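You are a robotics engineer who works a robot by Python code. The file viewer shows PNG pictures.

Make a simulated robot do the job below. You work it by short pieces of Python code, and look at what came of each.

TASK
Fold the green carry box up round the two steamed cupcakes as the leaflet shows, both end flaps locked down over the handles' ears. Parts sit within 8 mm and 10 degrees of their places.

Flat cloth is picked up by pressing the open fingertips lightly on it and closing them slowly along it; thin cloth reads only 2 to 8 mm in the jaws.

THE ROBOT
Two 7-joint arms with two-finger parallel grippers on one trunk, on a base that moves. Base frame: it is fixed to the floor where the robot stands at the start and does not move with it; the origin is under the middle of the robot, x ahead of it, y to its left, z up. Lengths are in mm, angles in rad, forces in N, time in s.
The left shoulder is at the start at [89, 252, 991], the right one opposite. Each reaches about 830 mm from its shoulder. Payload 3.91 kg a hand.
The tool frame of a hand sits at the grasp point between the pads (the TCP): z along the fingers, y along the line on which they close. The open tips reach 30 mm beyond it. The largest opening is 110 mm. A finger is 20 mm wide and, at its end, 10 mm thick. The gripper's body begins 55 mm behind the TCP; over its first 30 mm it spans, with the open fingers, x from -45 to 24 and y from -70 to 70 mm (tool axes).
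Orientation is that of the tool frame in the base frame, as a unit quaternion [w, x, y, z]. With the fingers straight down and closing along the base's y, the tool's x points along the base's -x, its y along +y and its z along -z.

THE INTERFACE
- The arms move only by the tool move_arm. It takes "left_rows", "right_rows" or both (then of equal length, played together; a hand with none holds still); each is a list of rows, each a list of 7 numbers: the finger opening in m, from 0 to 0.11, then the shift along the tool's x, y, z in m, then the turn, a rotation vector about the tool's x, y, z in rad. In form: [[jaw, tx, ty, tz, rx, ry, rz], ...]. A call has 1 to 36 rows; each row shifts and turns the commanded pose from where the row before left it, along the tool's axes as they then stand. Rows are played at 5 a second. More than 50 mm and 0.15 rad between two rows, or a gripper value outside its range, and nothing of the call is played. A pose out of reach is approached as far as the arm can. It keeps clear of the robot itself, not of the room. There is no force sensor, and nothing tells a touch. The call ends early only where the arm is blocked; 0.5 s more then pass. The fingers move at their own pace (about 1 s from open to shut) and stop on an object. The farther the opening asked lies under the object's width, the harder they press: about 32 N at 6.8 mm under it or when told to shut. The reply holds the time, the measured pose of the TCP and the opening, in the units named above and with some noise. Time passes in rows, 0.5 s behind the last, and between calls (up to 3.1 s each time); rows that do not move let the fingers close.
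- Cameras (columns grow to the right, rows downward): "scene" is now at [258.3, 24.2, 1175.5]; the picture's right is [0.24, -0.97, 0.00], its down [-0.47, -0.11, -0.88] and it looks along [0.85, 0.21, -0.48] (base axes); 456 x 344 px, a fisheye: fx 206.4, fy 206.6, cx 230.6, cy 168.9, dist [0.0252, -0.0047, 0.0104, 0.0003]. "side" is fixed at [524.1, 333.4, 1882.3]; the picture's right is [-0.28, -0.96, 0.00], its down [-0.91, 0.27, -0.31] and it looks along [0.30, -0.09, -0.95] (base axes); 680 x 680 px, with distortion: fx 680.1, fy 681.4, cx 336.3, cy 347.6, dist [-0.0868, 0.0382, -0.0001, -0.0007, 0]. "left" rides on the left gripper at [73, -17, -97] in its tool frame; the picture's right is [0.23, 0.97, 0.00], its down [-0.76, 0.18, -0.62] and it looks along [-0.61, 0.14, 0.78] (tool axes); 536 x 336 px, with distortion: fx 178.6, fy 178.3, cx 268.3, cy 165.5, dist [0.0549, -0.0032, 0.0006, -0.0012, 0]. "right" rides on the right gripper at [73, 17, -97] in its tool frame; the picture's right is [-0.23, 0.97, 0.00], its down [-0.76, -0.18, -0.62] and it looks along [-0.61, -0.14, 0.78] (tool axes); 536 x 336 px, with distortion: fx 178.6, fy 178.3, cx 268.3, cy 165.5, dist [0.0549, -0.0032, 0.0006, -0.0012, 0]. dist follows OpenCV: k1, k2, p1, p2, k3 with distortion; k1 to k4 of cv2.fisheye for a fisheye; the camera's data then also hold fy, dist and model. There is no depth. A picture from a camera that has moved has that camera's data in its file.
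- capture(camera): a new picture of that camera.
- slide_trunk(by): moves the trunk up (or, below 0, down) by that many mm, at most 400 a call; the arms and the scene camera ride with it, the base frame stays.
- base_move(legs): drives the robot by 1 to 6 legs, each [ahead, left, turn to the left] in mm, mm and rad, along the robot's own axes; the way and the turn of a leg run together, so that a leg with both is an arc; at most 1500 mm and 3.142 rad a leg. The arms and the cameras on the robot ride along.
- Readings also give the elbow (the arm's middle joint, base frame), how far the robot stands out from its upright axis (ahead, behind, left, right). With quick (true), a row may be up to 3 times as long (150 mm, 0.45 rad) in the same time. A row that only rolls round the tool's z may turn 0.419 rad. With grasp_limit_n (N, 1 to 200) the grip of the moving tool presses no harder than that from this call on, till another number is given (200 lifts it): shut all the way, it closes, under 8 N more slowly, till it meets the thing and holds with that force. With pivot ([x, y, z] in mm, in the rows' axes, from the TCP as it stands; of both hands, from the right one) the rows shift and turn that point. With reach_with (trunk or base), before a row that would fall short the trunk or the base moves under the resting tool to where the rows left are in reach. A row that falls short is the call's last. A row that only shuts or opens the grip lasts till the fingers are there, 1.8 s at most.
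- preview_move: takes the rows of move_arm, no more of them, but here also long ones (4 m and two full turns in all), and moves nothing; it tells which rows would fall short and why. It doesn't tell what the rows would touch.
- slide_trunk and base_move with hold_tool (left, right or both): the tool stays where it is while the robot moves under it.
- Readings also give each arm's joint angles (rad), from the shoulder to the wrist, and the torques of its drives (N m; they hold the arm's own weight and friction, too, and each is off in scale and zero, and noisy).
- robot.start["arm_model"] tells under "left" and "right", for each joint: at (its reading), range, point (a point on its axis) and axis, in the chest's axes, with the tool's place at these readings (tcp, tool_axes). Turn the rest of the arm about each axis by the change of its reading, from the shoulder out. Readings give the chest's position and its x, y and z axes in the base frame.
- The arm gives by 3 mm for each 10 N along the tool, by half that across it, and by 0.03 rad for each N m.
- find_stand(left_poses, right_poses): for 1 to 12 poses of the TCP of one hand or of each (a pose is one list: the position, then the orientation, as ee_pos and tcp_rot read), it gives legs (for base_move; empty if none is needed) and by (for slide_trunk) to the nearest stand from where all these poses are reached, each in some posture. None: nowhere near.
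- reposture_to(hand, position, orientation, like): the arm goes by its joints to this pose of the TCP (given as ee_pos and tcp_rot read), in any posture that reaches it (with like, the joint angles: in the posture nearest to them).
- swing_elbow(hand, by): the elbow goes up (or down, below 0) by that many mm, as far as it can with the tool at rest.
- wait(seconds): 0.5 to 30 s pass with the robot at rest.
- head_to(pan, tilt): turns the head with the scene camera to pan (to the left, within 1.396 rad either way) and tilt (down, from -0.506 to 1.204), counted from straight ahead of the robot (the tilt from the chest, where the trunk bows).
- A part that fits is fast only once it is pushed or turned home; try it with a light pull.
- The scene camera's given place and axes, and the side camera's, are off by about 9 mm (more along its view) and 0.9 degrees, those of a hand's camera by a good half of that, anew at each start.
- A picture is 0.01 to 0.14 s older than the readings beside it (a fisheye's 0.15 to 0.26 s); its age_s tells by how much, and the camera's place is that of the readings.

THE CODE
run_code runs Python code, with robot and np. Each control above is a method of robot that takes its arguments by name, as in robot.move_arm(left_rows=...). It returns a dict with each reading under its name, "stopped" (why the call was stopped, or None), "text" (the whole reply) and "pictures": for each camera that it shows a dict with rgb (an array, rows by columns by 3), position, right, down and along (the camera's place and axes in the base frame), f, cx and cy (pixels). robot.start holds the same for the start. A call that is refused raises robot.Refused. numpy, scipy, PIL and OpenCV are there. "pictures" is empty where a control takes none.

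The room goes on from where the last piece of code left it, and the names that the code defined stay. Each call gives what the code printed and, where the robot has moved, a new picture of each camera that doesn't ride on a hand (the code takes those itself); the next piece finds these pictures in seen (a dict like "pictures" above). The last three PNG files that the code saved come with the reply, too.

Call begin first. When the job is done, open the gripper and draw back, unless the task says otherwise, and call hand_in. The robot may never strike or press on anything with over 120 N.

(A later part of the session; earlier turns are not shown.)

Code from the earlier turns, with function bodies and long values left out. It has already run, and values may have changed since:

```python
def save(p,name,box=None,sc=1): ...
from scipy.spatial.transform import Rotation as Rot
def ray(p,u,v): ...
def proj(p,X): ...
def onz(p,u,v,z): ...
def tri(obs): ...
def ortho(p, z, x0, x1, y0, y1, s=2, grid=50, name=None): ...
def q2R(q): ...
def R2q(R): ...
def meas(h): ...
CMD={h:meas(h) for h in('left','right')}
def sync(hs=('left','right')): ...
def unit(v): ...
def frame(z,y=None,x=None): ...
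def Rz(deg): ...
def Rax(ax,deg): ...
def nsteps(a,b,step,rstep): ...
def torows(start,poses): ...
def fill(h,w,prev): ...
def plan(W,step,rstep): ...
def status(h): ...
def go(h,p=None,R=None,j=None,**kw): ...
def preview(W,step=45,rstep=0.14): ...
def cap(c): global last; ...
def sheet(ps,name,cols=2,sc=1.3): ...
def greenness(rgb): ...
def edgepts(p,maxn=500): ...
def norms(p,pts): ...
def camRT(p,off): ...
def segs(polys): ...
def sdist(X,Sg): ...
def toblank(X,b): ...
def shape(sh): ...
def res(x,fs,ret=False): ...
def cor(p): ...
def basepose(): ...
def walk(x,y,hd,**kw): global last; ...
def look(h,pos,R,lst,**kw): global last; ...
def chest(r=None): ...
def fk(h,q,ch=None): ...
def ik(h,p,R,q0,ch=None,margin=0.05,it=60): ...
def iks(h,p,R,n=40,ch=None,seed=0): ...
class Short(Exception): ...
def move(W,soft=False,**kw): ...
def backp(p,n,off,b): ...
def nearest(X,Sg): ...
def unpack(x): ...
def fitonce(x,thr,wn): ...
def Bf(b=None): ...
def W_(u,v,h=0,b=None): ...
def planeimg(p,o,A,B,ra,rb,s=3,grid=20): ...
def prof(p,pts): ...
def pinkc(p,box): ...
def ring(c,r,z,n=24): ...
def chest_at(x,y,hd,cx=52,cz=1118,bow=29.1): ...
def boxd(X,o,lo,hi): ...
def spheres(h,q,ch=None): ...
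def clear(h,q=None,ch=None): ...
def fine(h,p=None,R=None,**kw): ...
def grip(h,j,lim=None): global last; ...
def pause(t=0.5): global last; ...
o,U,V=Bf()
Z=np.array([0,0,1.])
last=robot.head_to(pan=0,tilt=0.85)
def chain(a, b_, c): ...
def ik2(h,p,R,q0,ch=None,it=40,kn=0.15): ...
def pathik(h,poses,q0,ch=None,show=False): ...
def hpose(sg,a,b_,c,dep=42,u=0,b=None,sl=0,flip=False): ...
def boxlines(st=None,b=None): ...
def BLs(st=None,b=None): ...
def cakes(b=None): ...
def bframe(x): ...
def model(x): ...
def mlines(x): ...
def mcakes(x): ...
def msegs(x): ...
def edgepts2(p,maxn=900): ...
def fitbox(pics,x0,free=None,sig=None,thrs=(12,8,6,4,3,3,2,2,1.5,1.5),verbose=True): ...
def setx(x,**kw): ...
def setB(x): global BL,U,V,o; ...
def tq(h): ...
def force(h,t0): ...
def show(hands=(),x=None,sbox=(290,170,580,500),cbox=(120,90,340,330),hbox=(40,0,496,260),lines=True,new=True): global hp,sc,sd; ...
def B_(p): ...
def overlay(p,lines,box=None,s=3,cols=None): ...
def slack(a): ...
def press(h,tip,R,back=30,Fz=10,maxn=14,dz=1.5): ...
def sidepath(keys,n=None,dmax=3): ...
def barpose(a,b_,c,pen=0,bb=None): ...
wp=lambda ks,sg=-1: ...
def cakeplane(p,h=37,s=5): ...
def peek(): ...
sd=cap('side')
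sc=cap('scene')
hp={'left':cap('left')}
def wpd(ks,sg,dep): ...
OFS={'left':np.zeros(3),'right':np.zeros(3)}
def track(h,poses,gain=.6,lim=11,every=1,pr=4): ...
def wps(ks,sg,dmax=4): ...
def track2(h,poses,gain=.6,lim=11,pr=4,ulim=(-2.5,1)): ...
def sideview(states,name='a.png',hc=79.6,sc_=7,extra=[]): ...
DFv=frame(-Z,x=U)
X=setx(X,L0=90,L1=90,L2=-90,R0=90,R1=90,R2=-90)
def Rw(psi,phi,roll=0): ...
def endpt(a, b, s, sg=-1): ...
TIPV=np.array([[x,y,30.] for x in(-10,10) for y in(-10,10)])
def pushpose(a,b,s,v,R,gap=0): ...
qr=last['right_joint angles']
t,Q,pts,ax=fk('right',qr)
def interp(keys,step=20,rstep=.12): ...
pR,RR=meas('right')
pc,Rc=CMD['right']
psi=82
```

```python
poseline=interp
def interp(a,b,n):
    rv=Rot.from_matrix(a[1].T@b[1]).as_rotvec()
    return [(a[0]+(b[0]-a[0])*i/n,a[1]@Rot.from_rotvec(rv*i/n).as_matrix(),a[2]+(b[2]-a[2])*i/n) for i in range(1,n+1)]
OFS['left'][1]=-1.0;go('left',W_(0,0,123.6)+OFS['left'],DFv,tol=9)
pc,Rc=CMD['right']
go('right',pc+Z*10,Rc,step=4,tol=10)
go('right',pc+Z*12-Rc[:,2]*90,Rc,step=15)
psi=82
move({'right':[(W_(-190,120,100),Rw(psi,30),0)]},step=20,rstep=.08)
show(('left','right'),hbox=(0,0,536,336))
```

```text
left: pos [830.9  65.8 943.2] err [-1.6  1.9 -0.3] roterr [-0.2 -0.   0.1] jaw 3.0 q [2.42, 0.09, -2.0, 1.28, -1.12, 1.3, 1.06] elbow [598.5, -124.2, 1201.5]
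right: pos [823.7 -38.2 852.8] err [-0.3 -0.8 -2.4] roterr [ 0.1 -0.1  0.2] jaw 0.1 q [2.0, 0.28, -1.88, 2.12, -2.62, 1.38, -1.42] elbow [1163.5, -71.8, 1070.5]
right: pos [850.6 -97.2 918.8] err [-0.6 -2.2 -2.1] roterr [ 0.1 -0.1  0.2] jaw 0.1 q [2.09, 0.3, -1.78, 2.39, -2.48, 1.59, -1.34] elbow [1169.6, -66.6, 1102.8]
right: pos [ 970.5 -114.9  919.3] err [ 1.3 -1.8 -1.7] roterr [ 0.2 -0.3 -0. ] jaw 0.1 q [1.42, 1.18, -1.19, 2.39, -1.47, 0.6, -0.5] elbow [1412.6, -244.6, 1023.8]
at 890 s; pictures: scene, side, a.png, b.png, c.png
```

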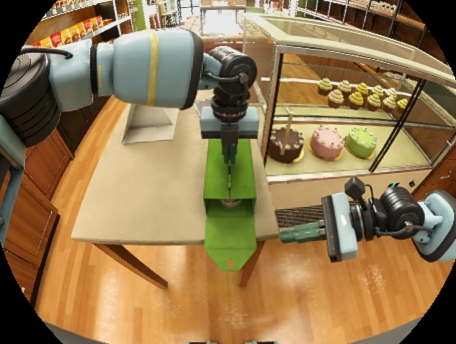

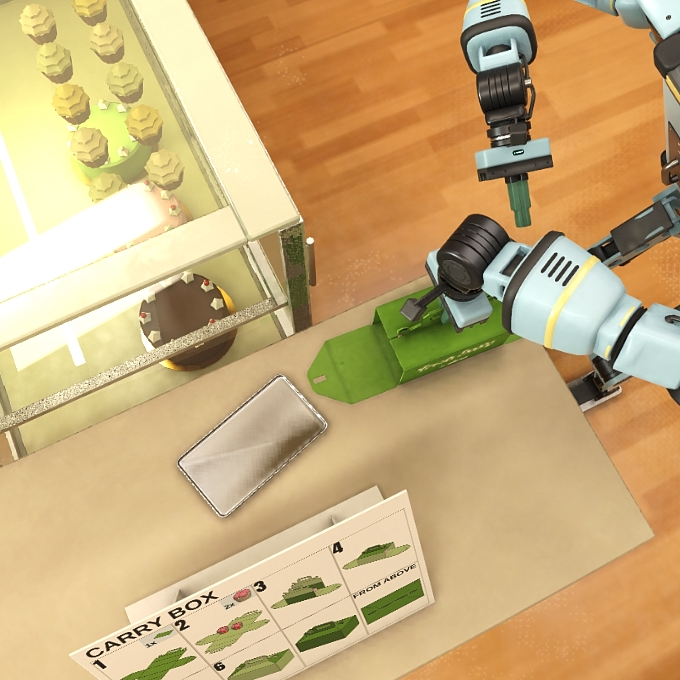

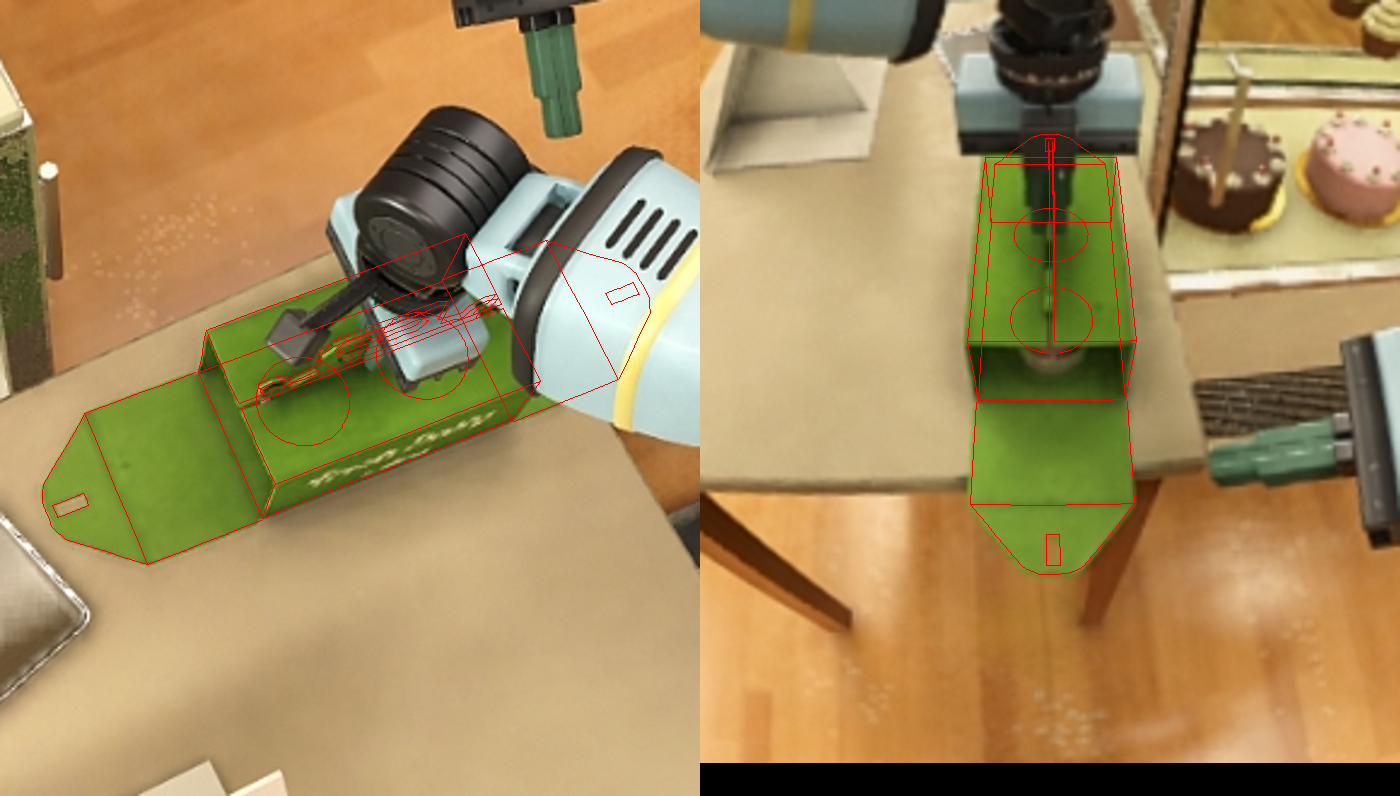

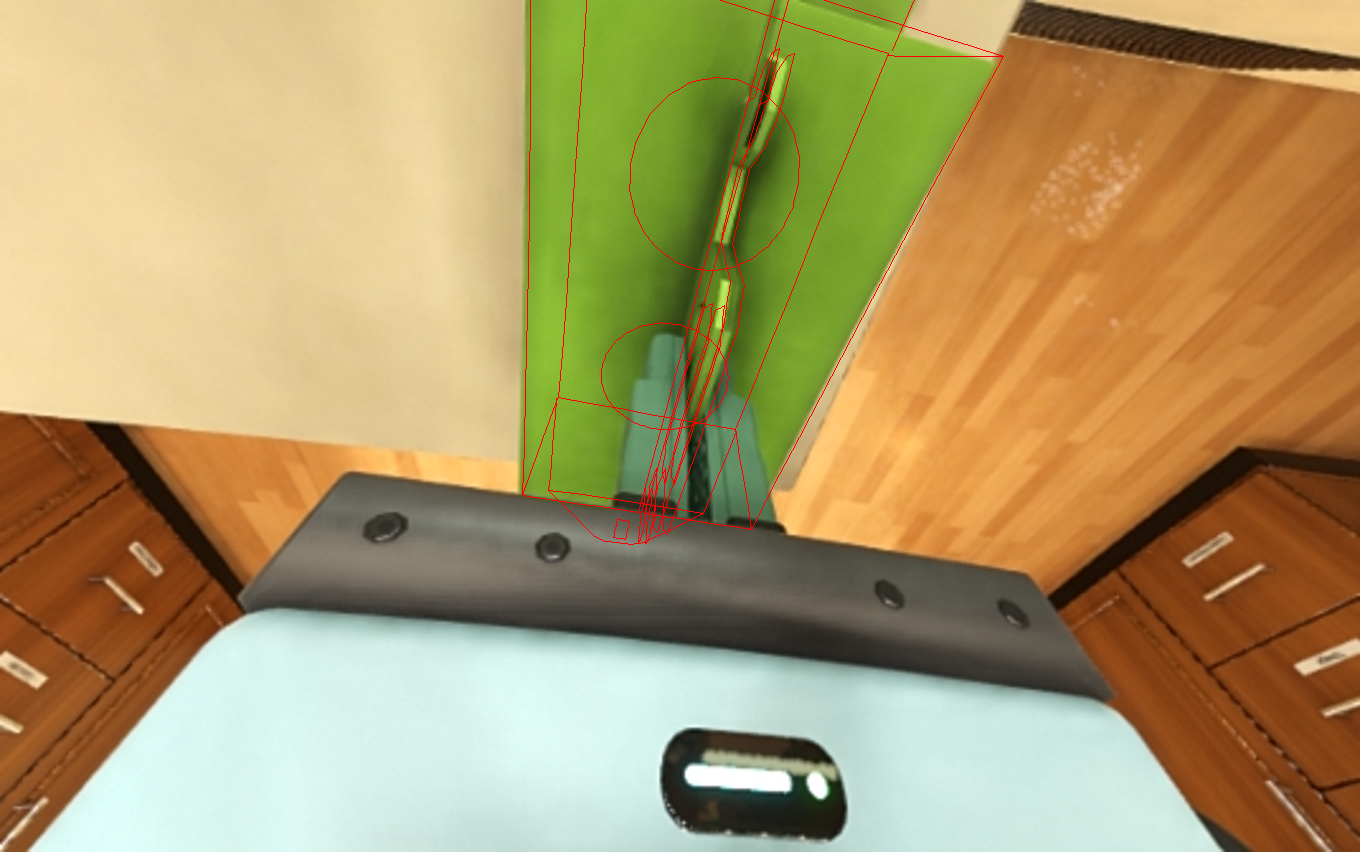

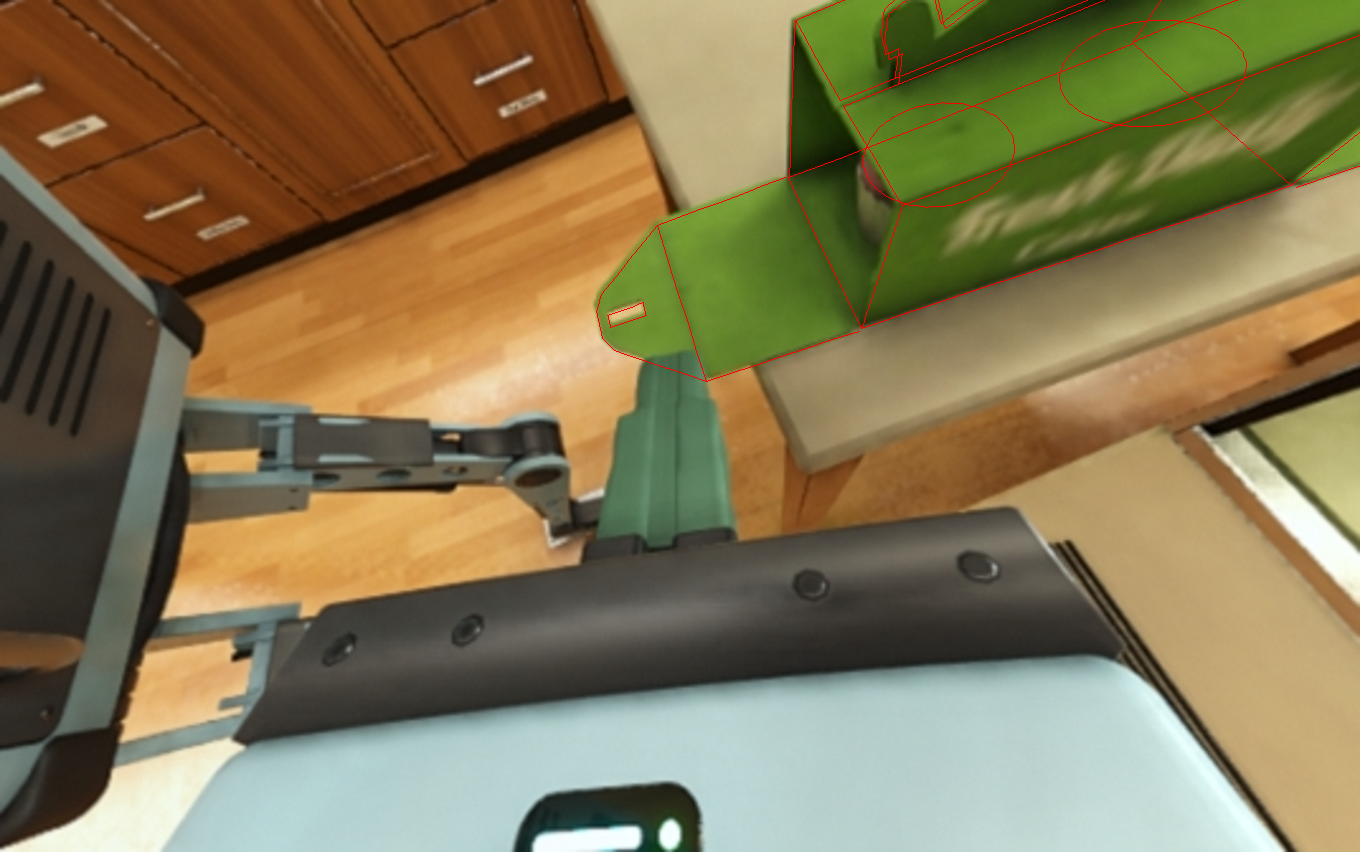

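```python
def swp(a,gap=0,v=15):
    phi=2+20*min(1,a/45);s=20-12*min(1,a/70);b=min(a/6,4)
    return pushpose(a,b,s,v,Rw(psi,phi),gap=gap)
p0,R0=swp(0,gap=14)
print(B_(p0))
move({'right':[(p0+V*70+Z*40,R0,0),(p0+V*70,R0,0),(p0,R0,0)]},step=15,rstep=.06)
tR1=tq('right');tL1=tq('left')
move({'right':[swp(a) for a in range(0,41,4)]},step=8,rstep=.05)
print(force('right',tR1),force('left',tL1),status('left'))
show(('left','right'),x=setx(X,N0=40,N1=4),hbox=(0,0,536,336))
```

```text
[-203.5   45.   -24.2]
right: pos [ 895.7 -135.2  793.8] err [-0.1 -1.7 -3. ] roterr [-0.1  0.1 -0.2] jaw 0.1 q [0.73, 0.78, -0.97, 1.98, -0.78, 0.47, -1.79] elbow [1338.4, -305.6, 859.3]
right: pos [ 895.3 -114.6  880.5] err [ 1.4 -0.2 -2.7] roterr [-0.   0.1 -0.1] jaw 0.1 q [1.96, 0.9, -2.05, 2.27, -1.07, -0.05, -0.93] elbow [1353.7, -152.1, 1070.3]
[-18.4  11.   -4.4] [-0.  -0.2  0.8] left: pos [831.7  65.1 944.2] err [-0.8  1.2  0.7] roterr [-0.2  0.2  0.1] jaw 3.0 q [2.41, 0.09, -2.01, 1.28, -1.13, 1.3, 1.06] elbow [598.0, -130.3, 1205.5]
at 898 s; pictures: scene, side, a.png, b.png, c.png
```

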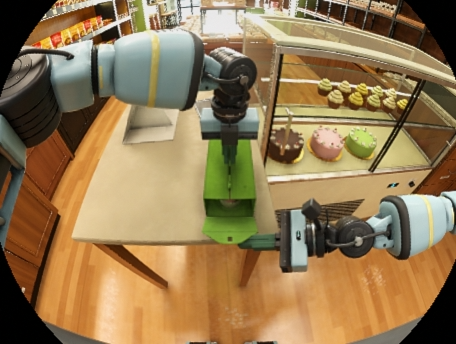

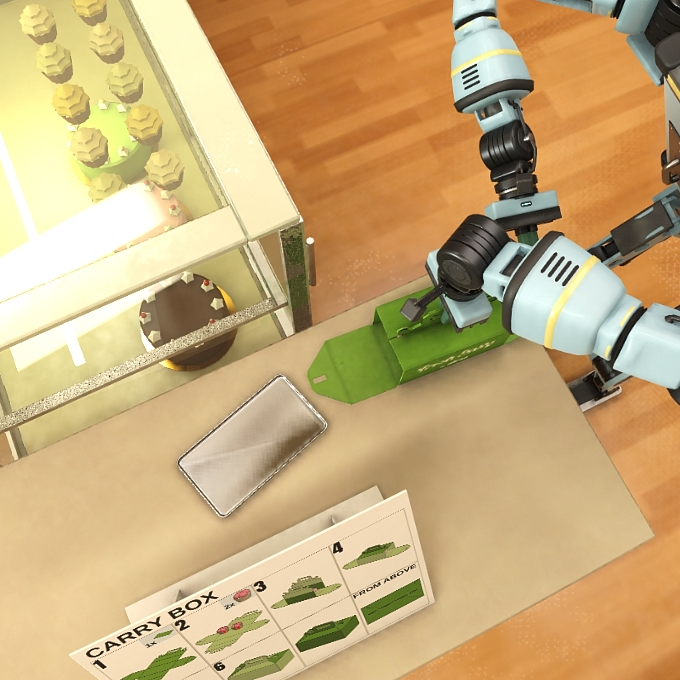

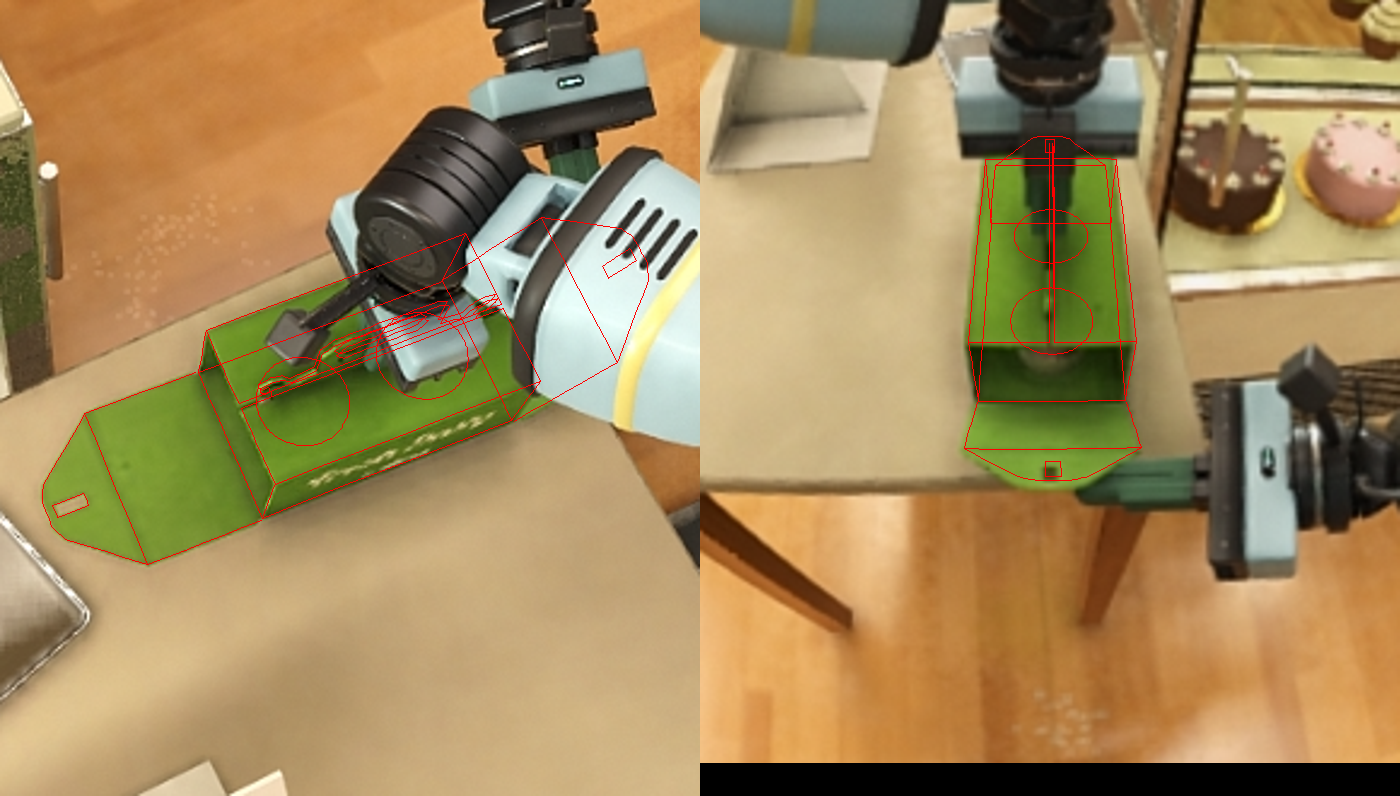

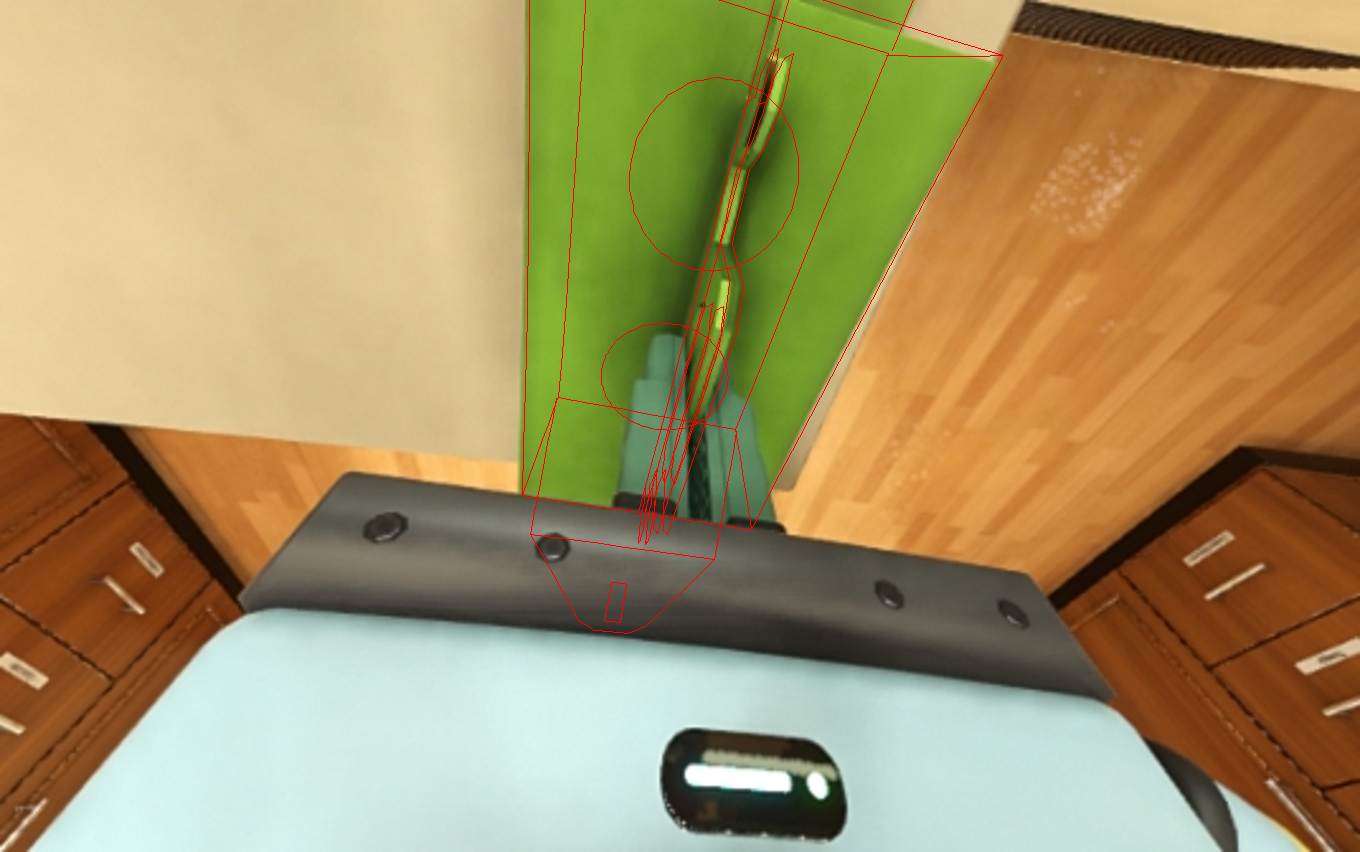

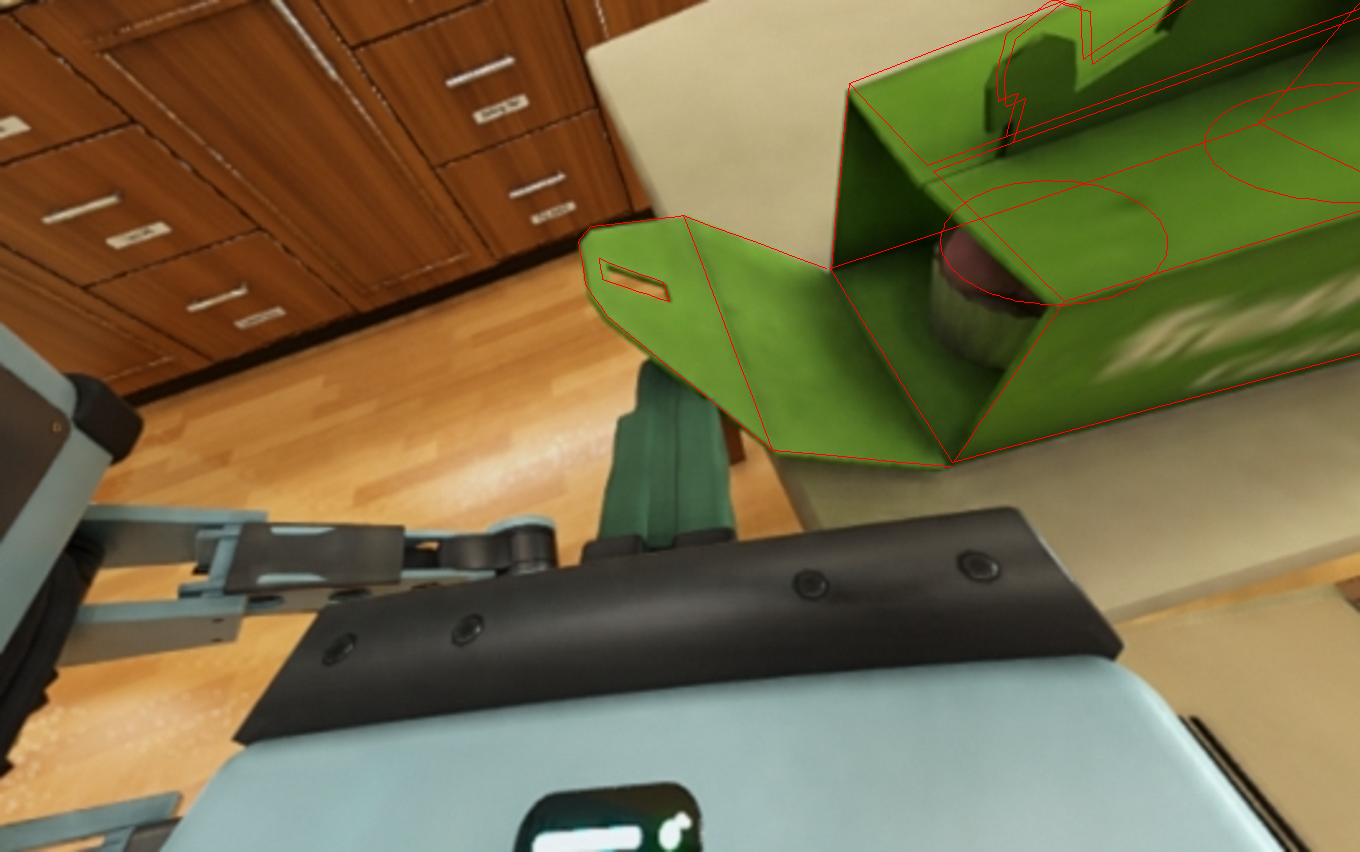

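```python
for l1 in (90,94,97):
    Xt=fitbox([sd,sc,hp['left'],hp['right']],setx(X,N0=40,N1=2,L1=l1,R1=l1,L2=-l1,R2=-l1),free=['x','y','yaw','pitchV','L0','L1','L2','R0','R1','R2','N0','N1'],thrs=(6,5,4,3,3,2,2,1.5,1.5),sig={'x':3,'y':3,'yaw':2,'L0':4,'L1':5,'L2':5,'R0':3,'R1':5,'R2':5})
save(overlay(hp['right'],mlines(Xt),(310,0,500,120),7),'b.png');save(overlay(hp['right'],[],(310,0,500,120),7),'c.png')
```

```text
x=832.3(0.1) y=64.5(0.2) yaw=5.6(0.1) pitchV=0.9(0.1) L0=89.1(0.2) L1=89.3(0.6) L2=-87.7(2.2) R0=91.0(0.1) R1=88.1(0.6) R2=-89.1(1.1) N0=42.1(0.3) N1=1.0(0.7) | inl ['329/900', '238/315', '216/566', '606/900'] med 0.42
x=832.4(0.1) y=64.5(0.2) yaw=5.6(0.1) pitchV=0.8(0.1) L0=89.1(0.2) L1=90.4(0.5) L2=-89.9(1.8) R0=91.0(0.1) R1=92.7(2.7) R2=-94.7(3.4) N0=42.1(0.3) N1=1.1(0.7) | inl ['327/900', '240/315', '215/566', '606/900'] med 0.44
x=832.4(0.1) y=64.5(0.2) yaw=5.6(0.1) pitchV=0.8(0.1) L0=89.1(0.2) L1=91.0(0.6) L2=-93.9(2.3) R0=91.0(0.1) R1=95.0(2.9) R2=-97.8(3.5) N0=42.0(0.3) N1=1.1(0.7) | inl ['329/900', '239/315', '216/566', '606/900'] med 0.45
at 898 s; pictures: b.png, c.png
```

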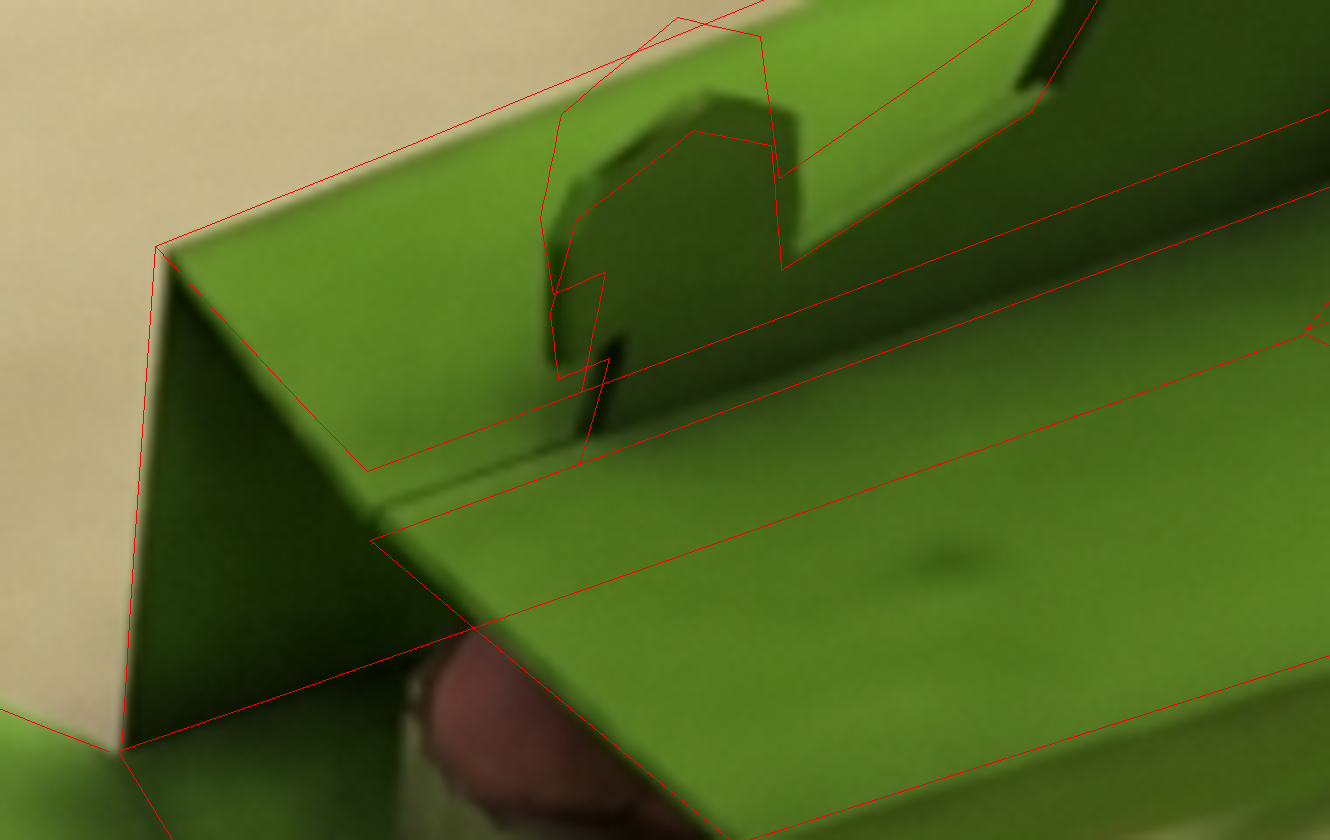

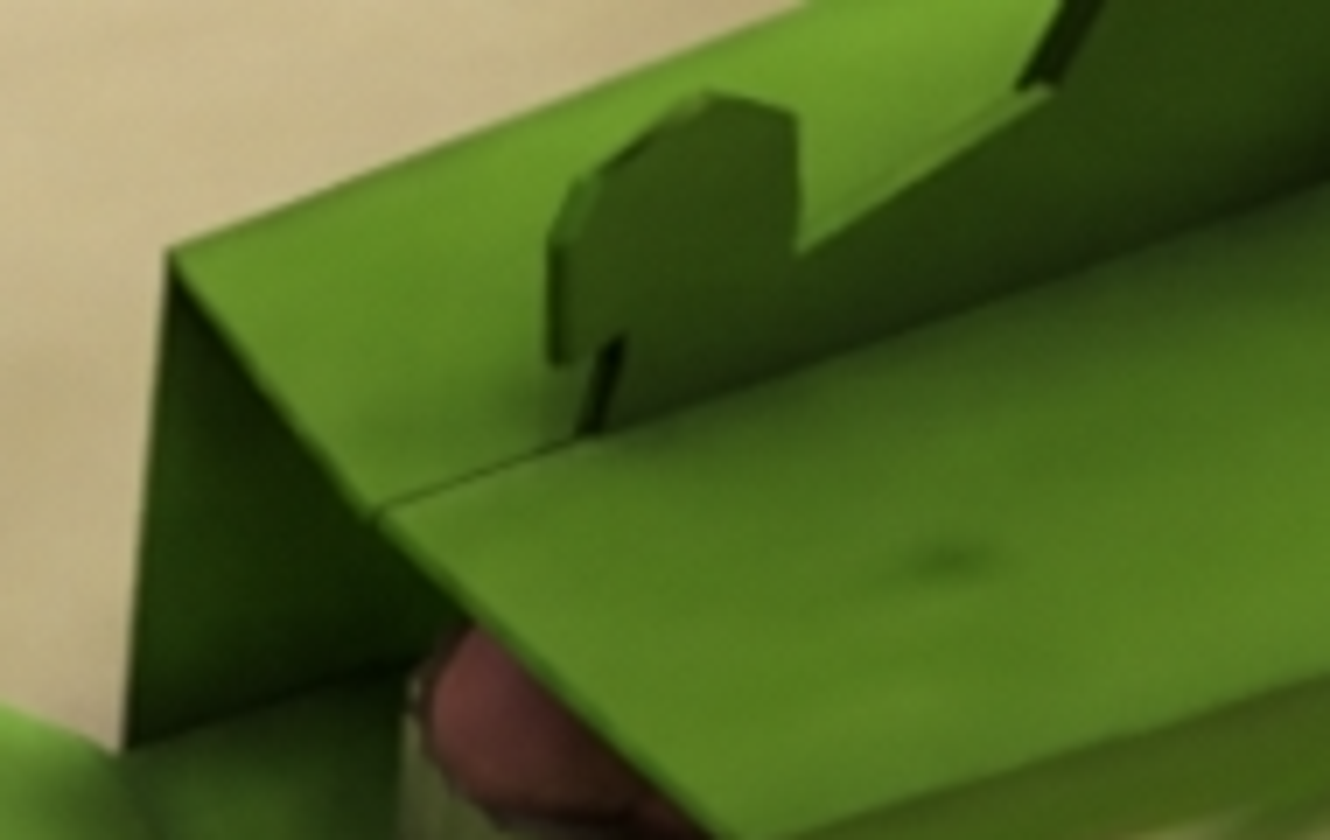

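```python
X=setx(X,L1=94,R1=94,L2=-94,R2=-94)
move({'right':[swp(a) for a in range(44,85,4)]},step=8,rstep=.05)
show(('left','right'),x=setx(X,N0=84,N1=3),hbox=(0,0,536,336))
Xt=fitbox([sd,sc,hp['left'],hp['right']],setx(X,N0=84,N1=3),free=['x','y','yaw','pitchV','L0','R0','N0','N1'],thrs=(6,5,4,3,3,2,2,1.5,1.5),sig={'x':3,'y':3,'yaw':2,'L0':4,'R0':3})
```

```text
right: pos [886.6 -52.5 917.6] err [ 0.9 -1.2 -1.1] roterr [ 0. -0. -0.] jaw 0.1 q [2.0, 0.87, -1.88, 2.12, -0.95, 0.16, -0.9] elbow [1343.3, -144.6, 1080.3]
x=831.0(0.1) y=63.9(0.2) yaw=5.1(0.1) pitchV=0.0(0.1) L0=90.3(0.1) R0=90.0(0.1) N0=84.3(0.3) N1=-1.5(0.7) | inl ['321/900', '185/188', '205/569', '606/900'] med 0.21
at 901 s; pictures: scene, side, a.png, b.png, c.png
```

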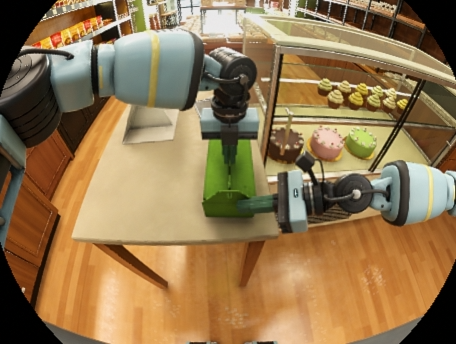

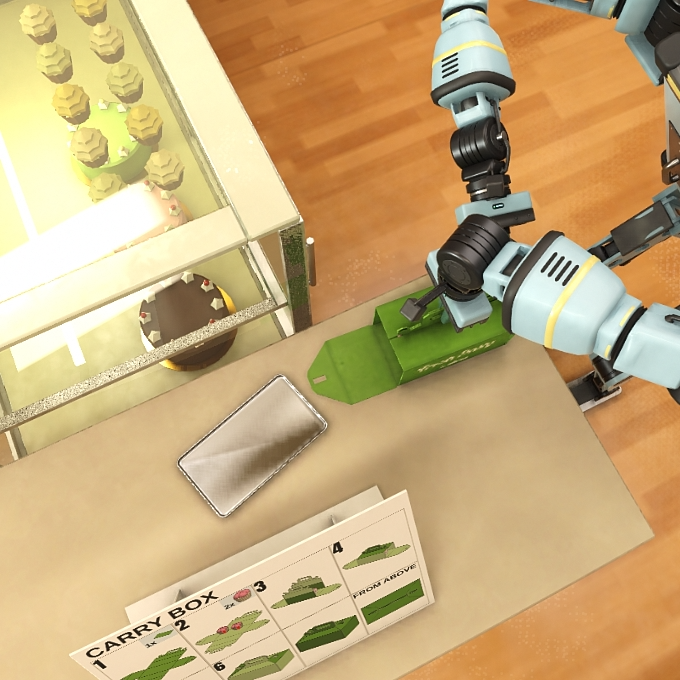

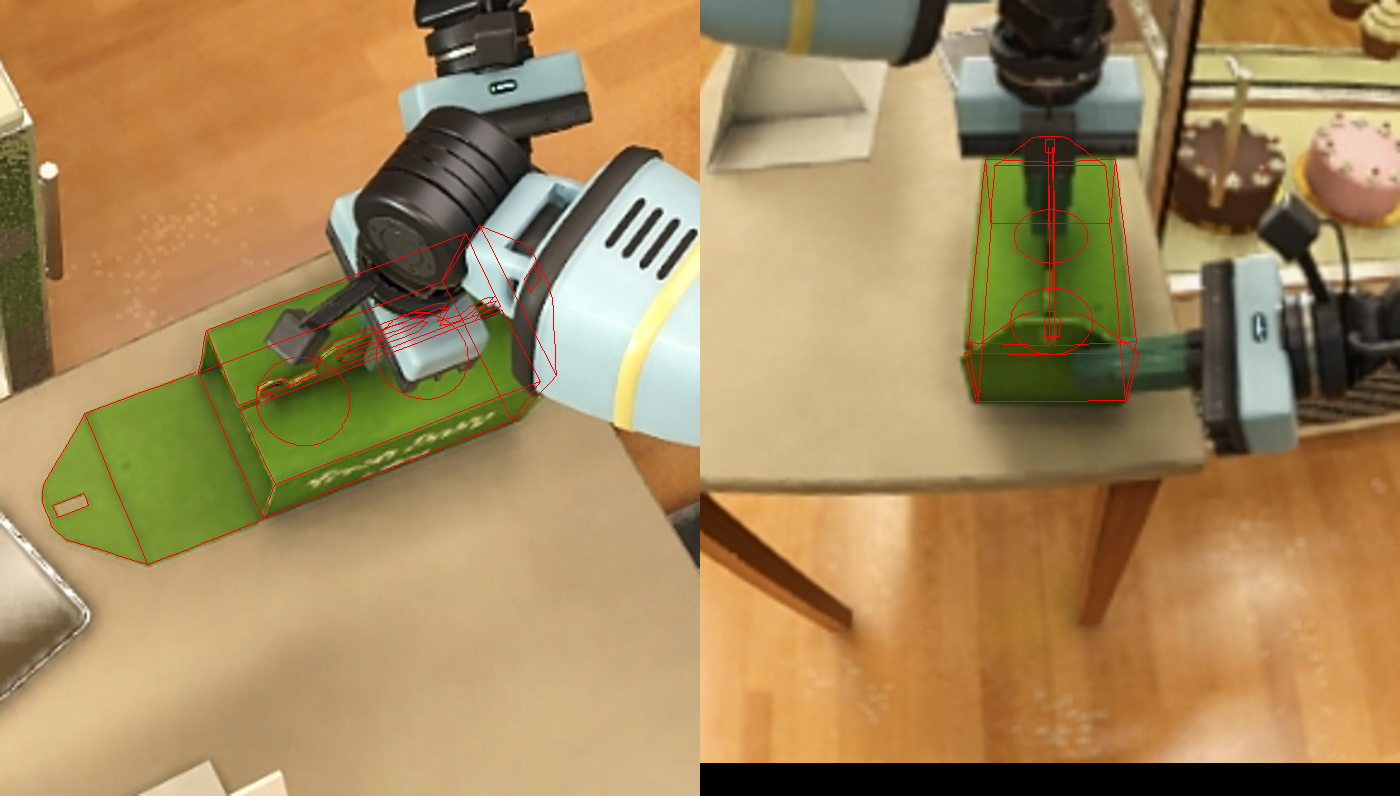

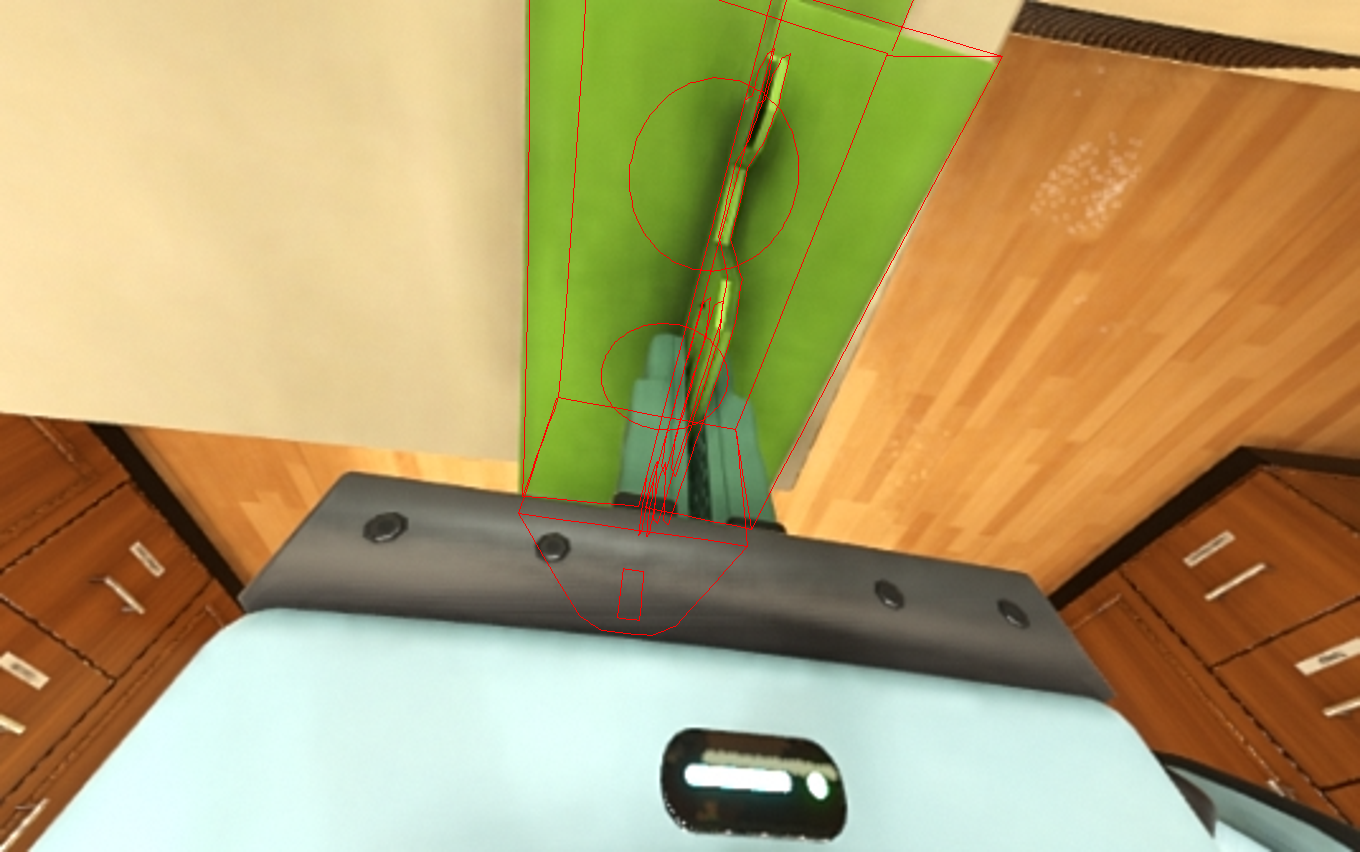

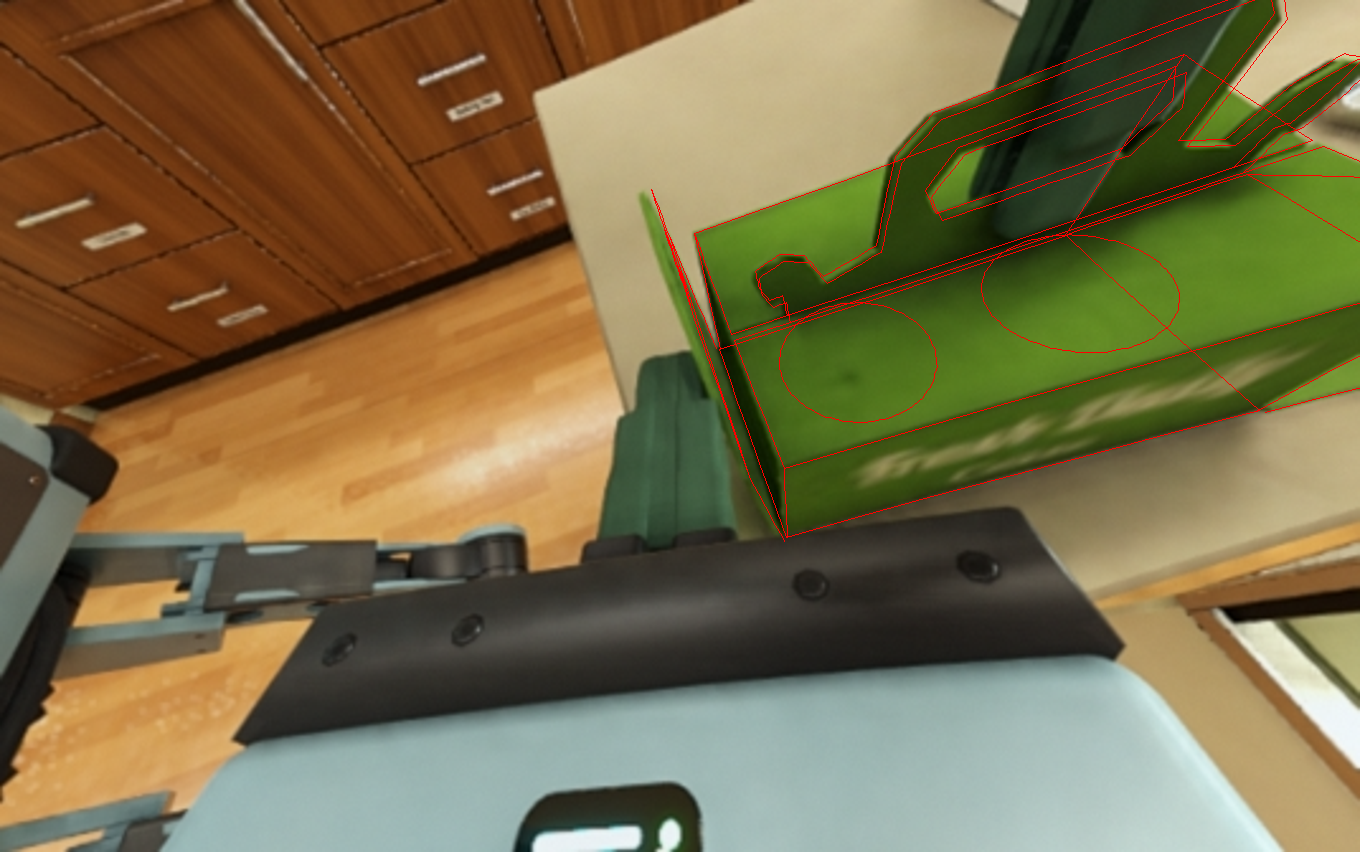

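```python
X[:3]=[831.4,64.3,5.2];setB(X)
move({'right':[swp(a) for a in (86,88,90)]},step=8,rstep=.05)
pA=cap('right')
pause(30);pause(30)
move({'right':[swp(a) for a in range(86,49,-4)]},step=8,rstep=.05)
show(('left','right'),lines=False)
Xt=fitbox([sd,sc,hp['left'],hp['right']],setx(X,N0=65,N1=0),free=['x','y','yaw','N0','N1'],thrs=(12,9,6,5,4,3,3,2,2,1.5,1.5),sig={'x':3,'y':3,'yaw':2})
show(('right',),x=Xt,new=False,hbox=(150,0,536,260));save(overlay(pA,mlines(setx(X,N0=90,N1=0)),(200,20,450,220),5),'c.png')
```

```text
right: pos [883.  -43.  921.1] err [ 0.8 -0.9 -2.5] roterr [-0. -0. -0.] jaw 0.1 q [2.0, 0.86, -1.85, 2.09, -0.94, 0.19, -0.91] elbow [1341.9, -138.3, 1080.2]
right: pos [ 893.  -104.3  892.7] err [ 1.4 -1.9 -2.2] roterr [-0.1 -0.  -0.1] jaw 0.1 q [2.11, 0.86, -2.14, 2.27, -1.02, -0.06, -0.89] elbow [1344.4, -141.1, 1097.8]
x=831.6(0.1) y=63.6(0.2) yaw=5.6(0.1) N0=66.4(0.2) N1=3.4(0.4) | inl ['326/900', '194/212', '206/565', '511/900'] med 0.42
at 964 s; pictures: scene, side, a.png, b.png, c.png
```

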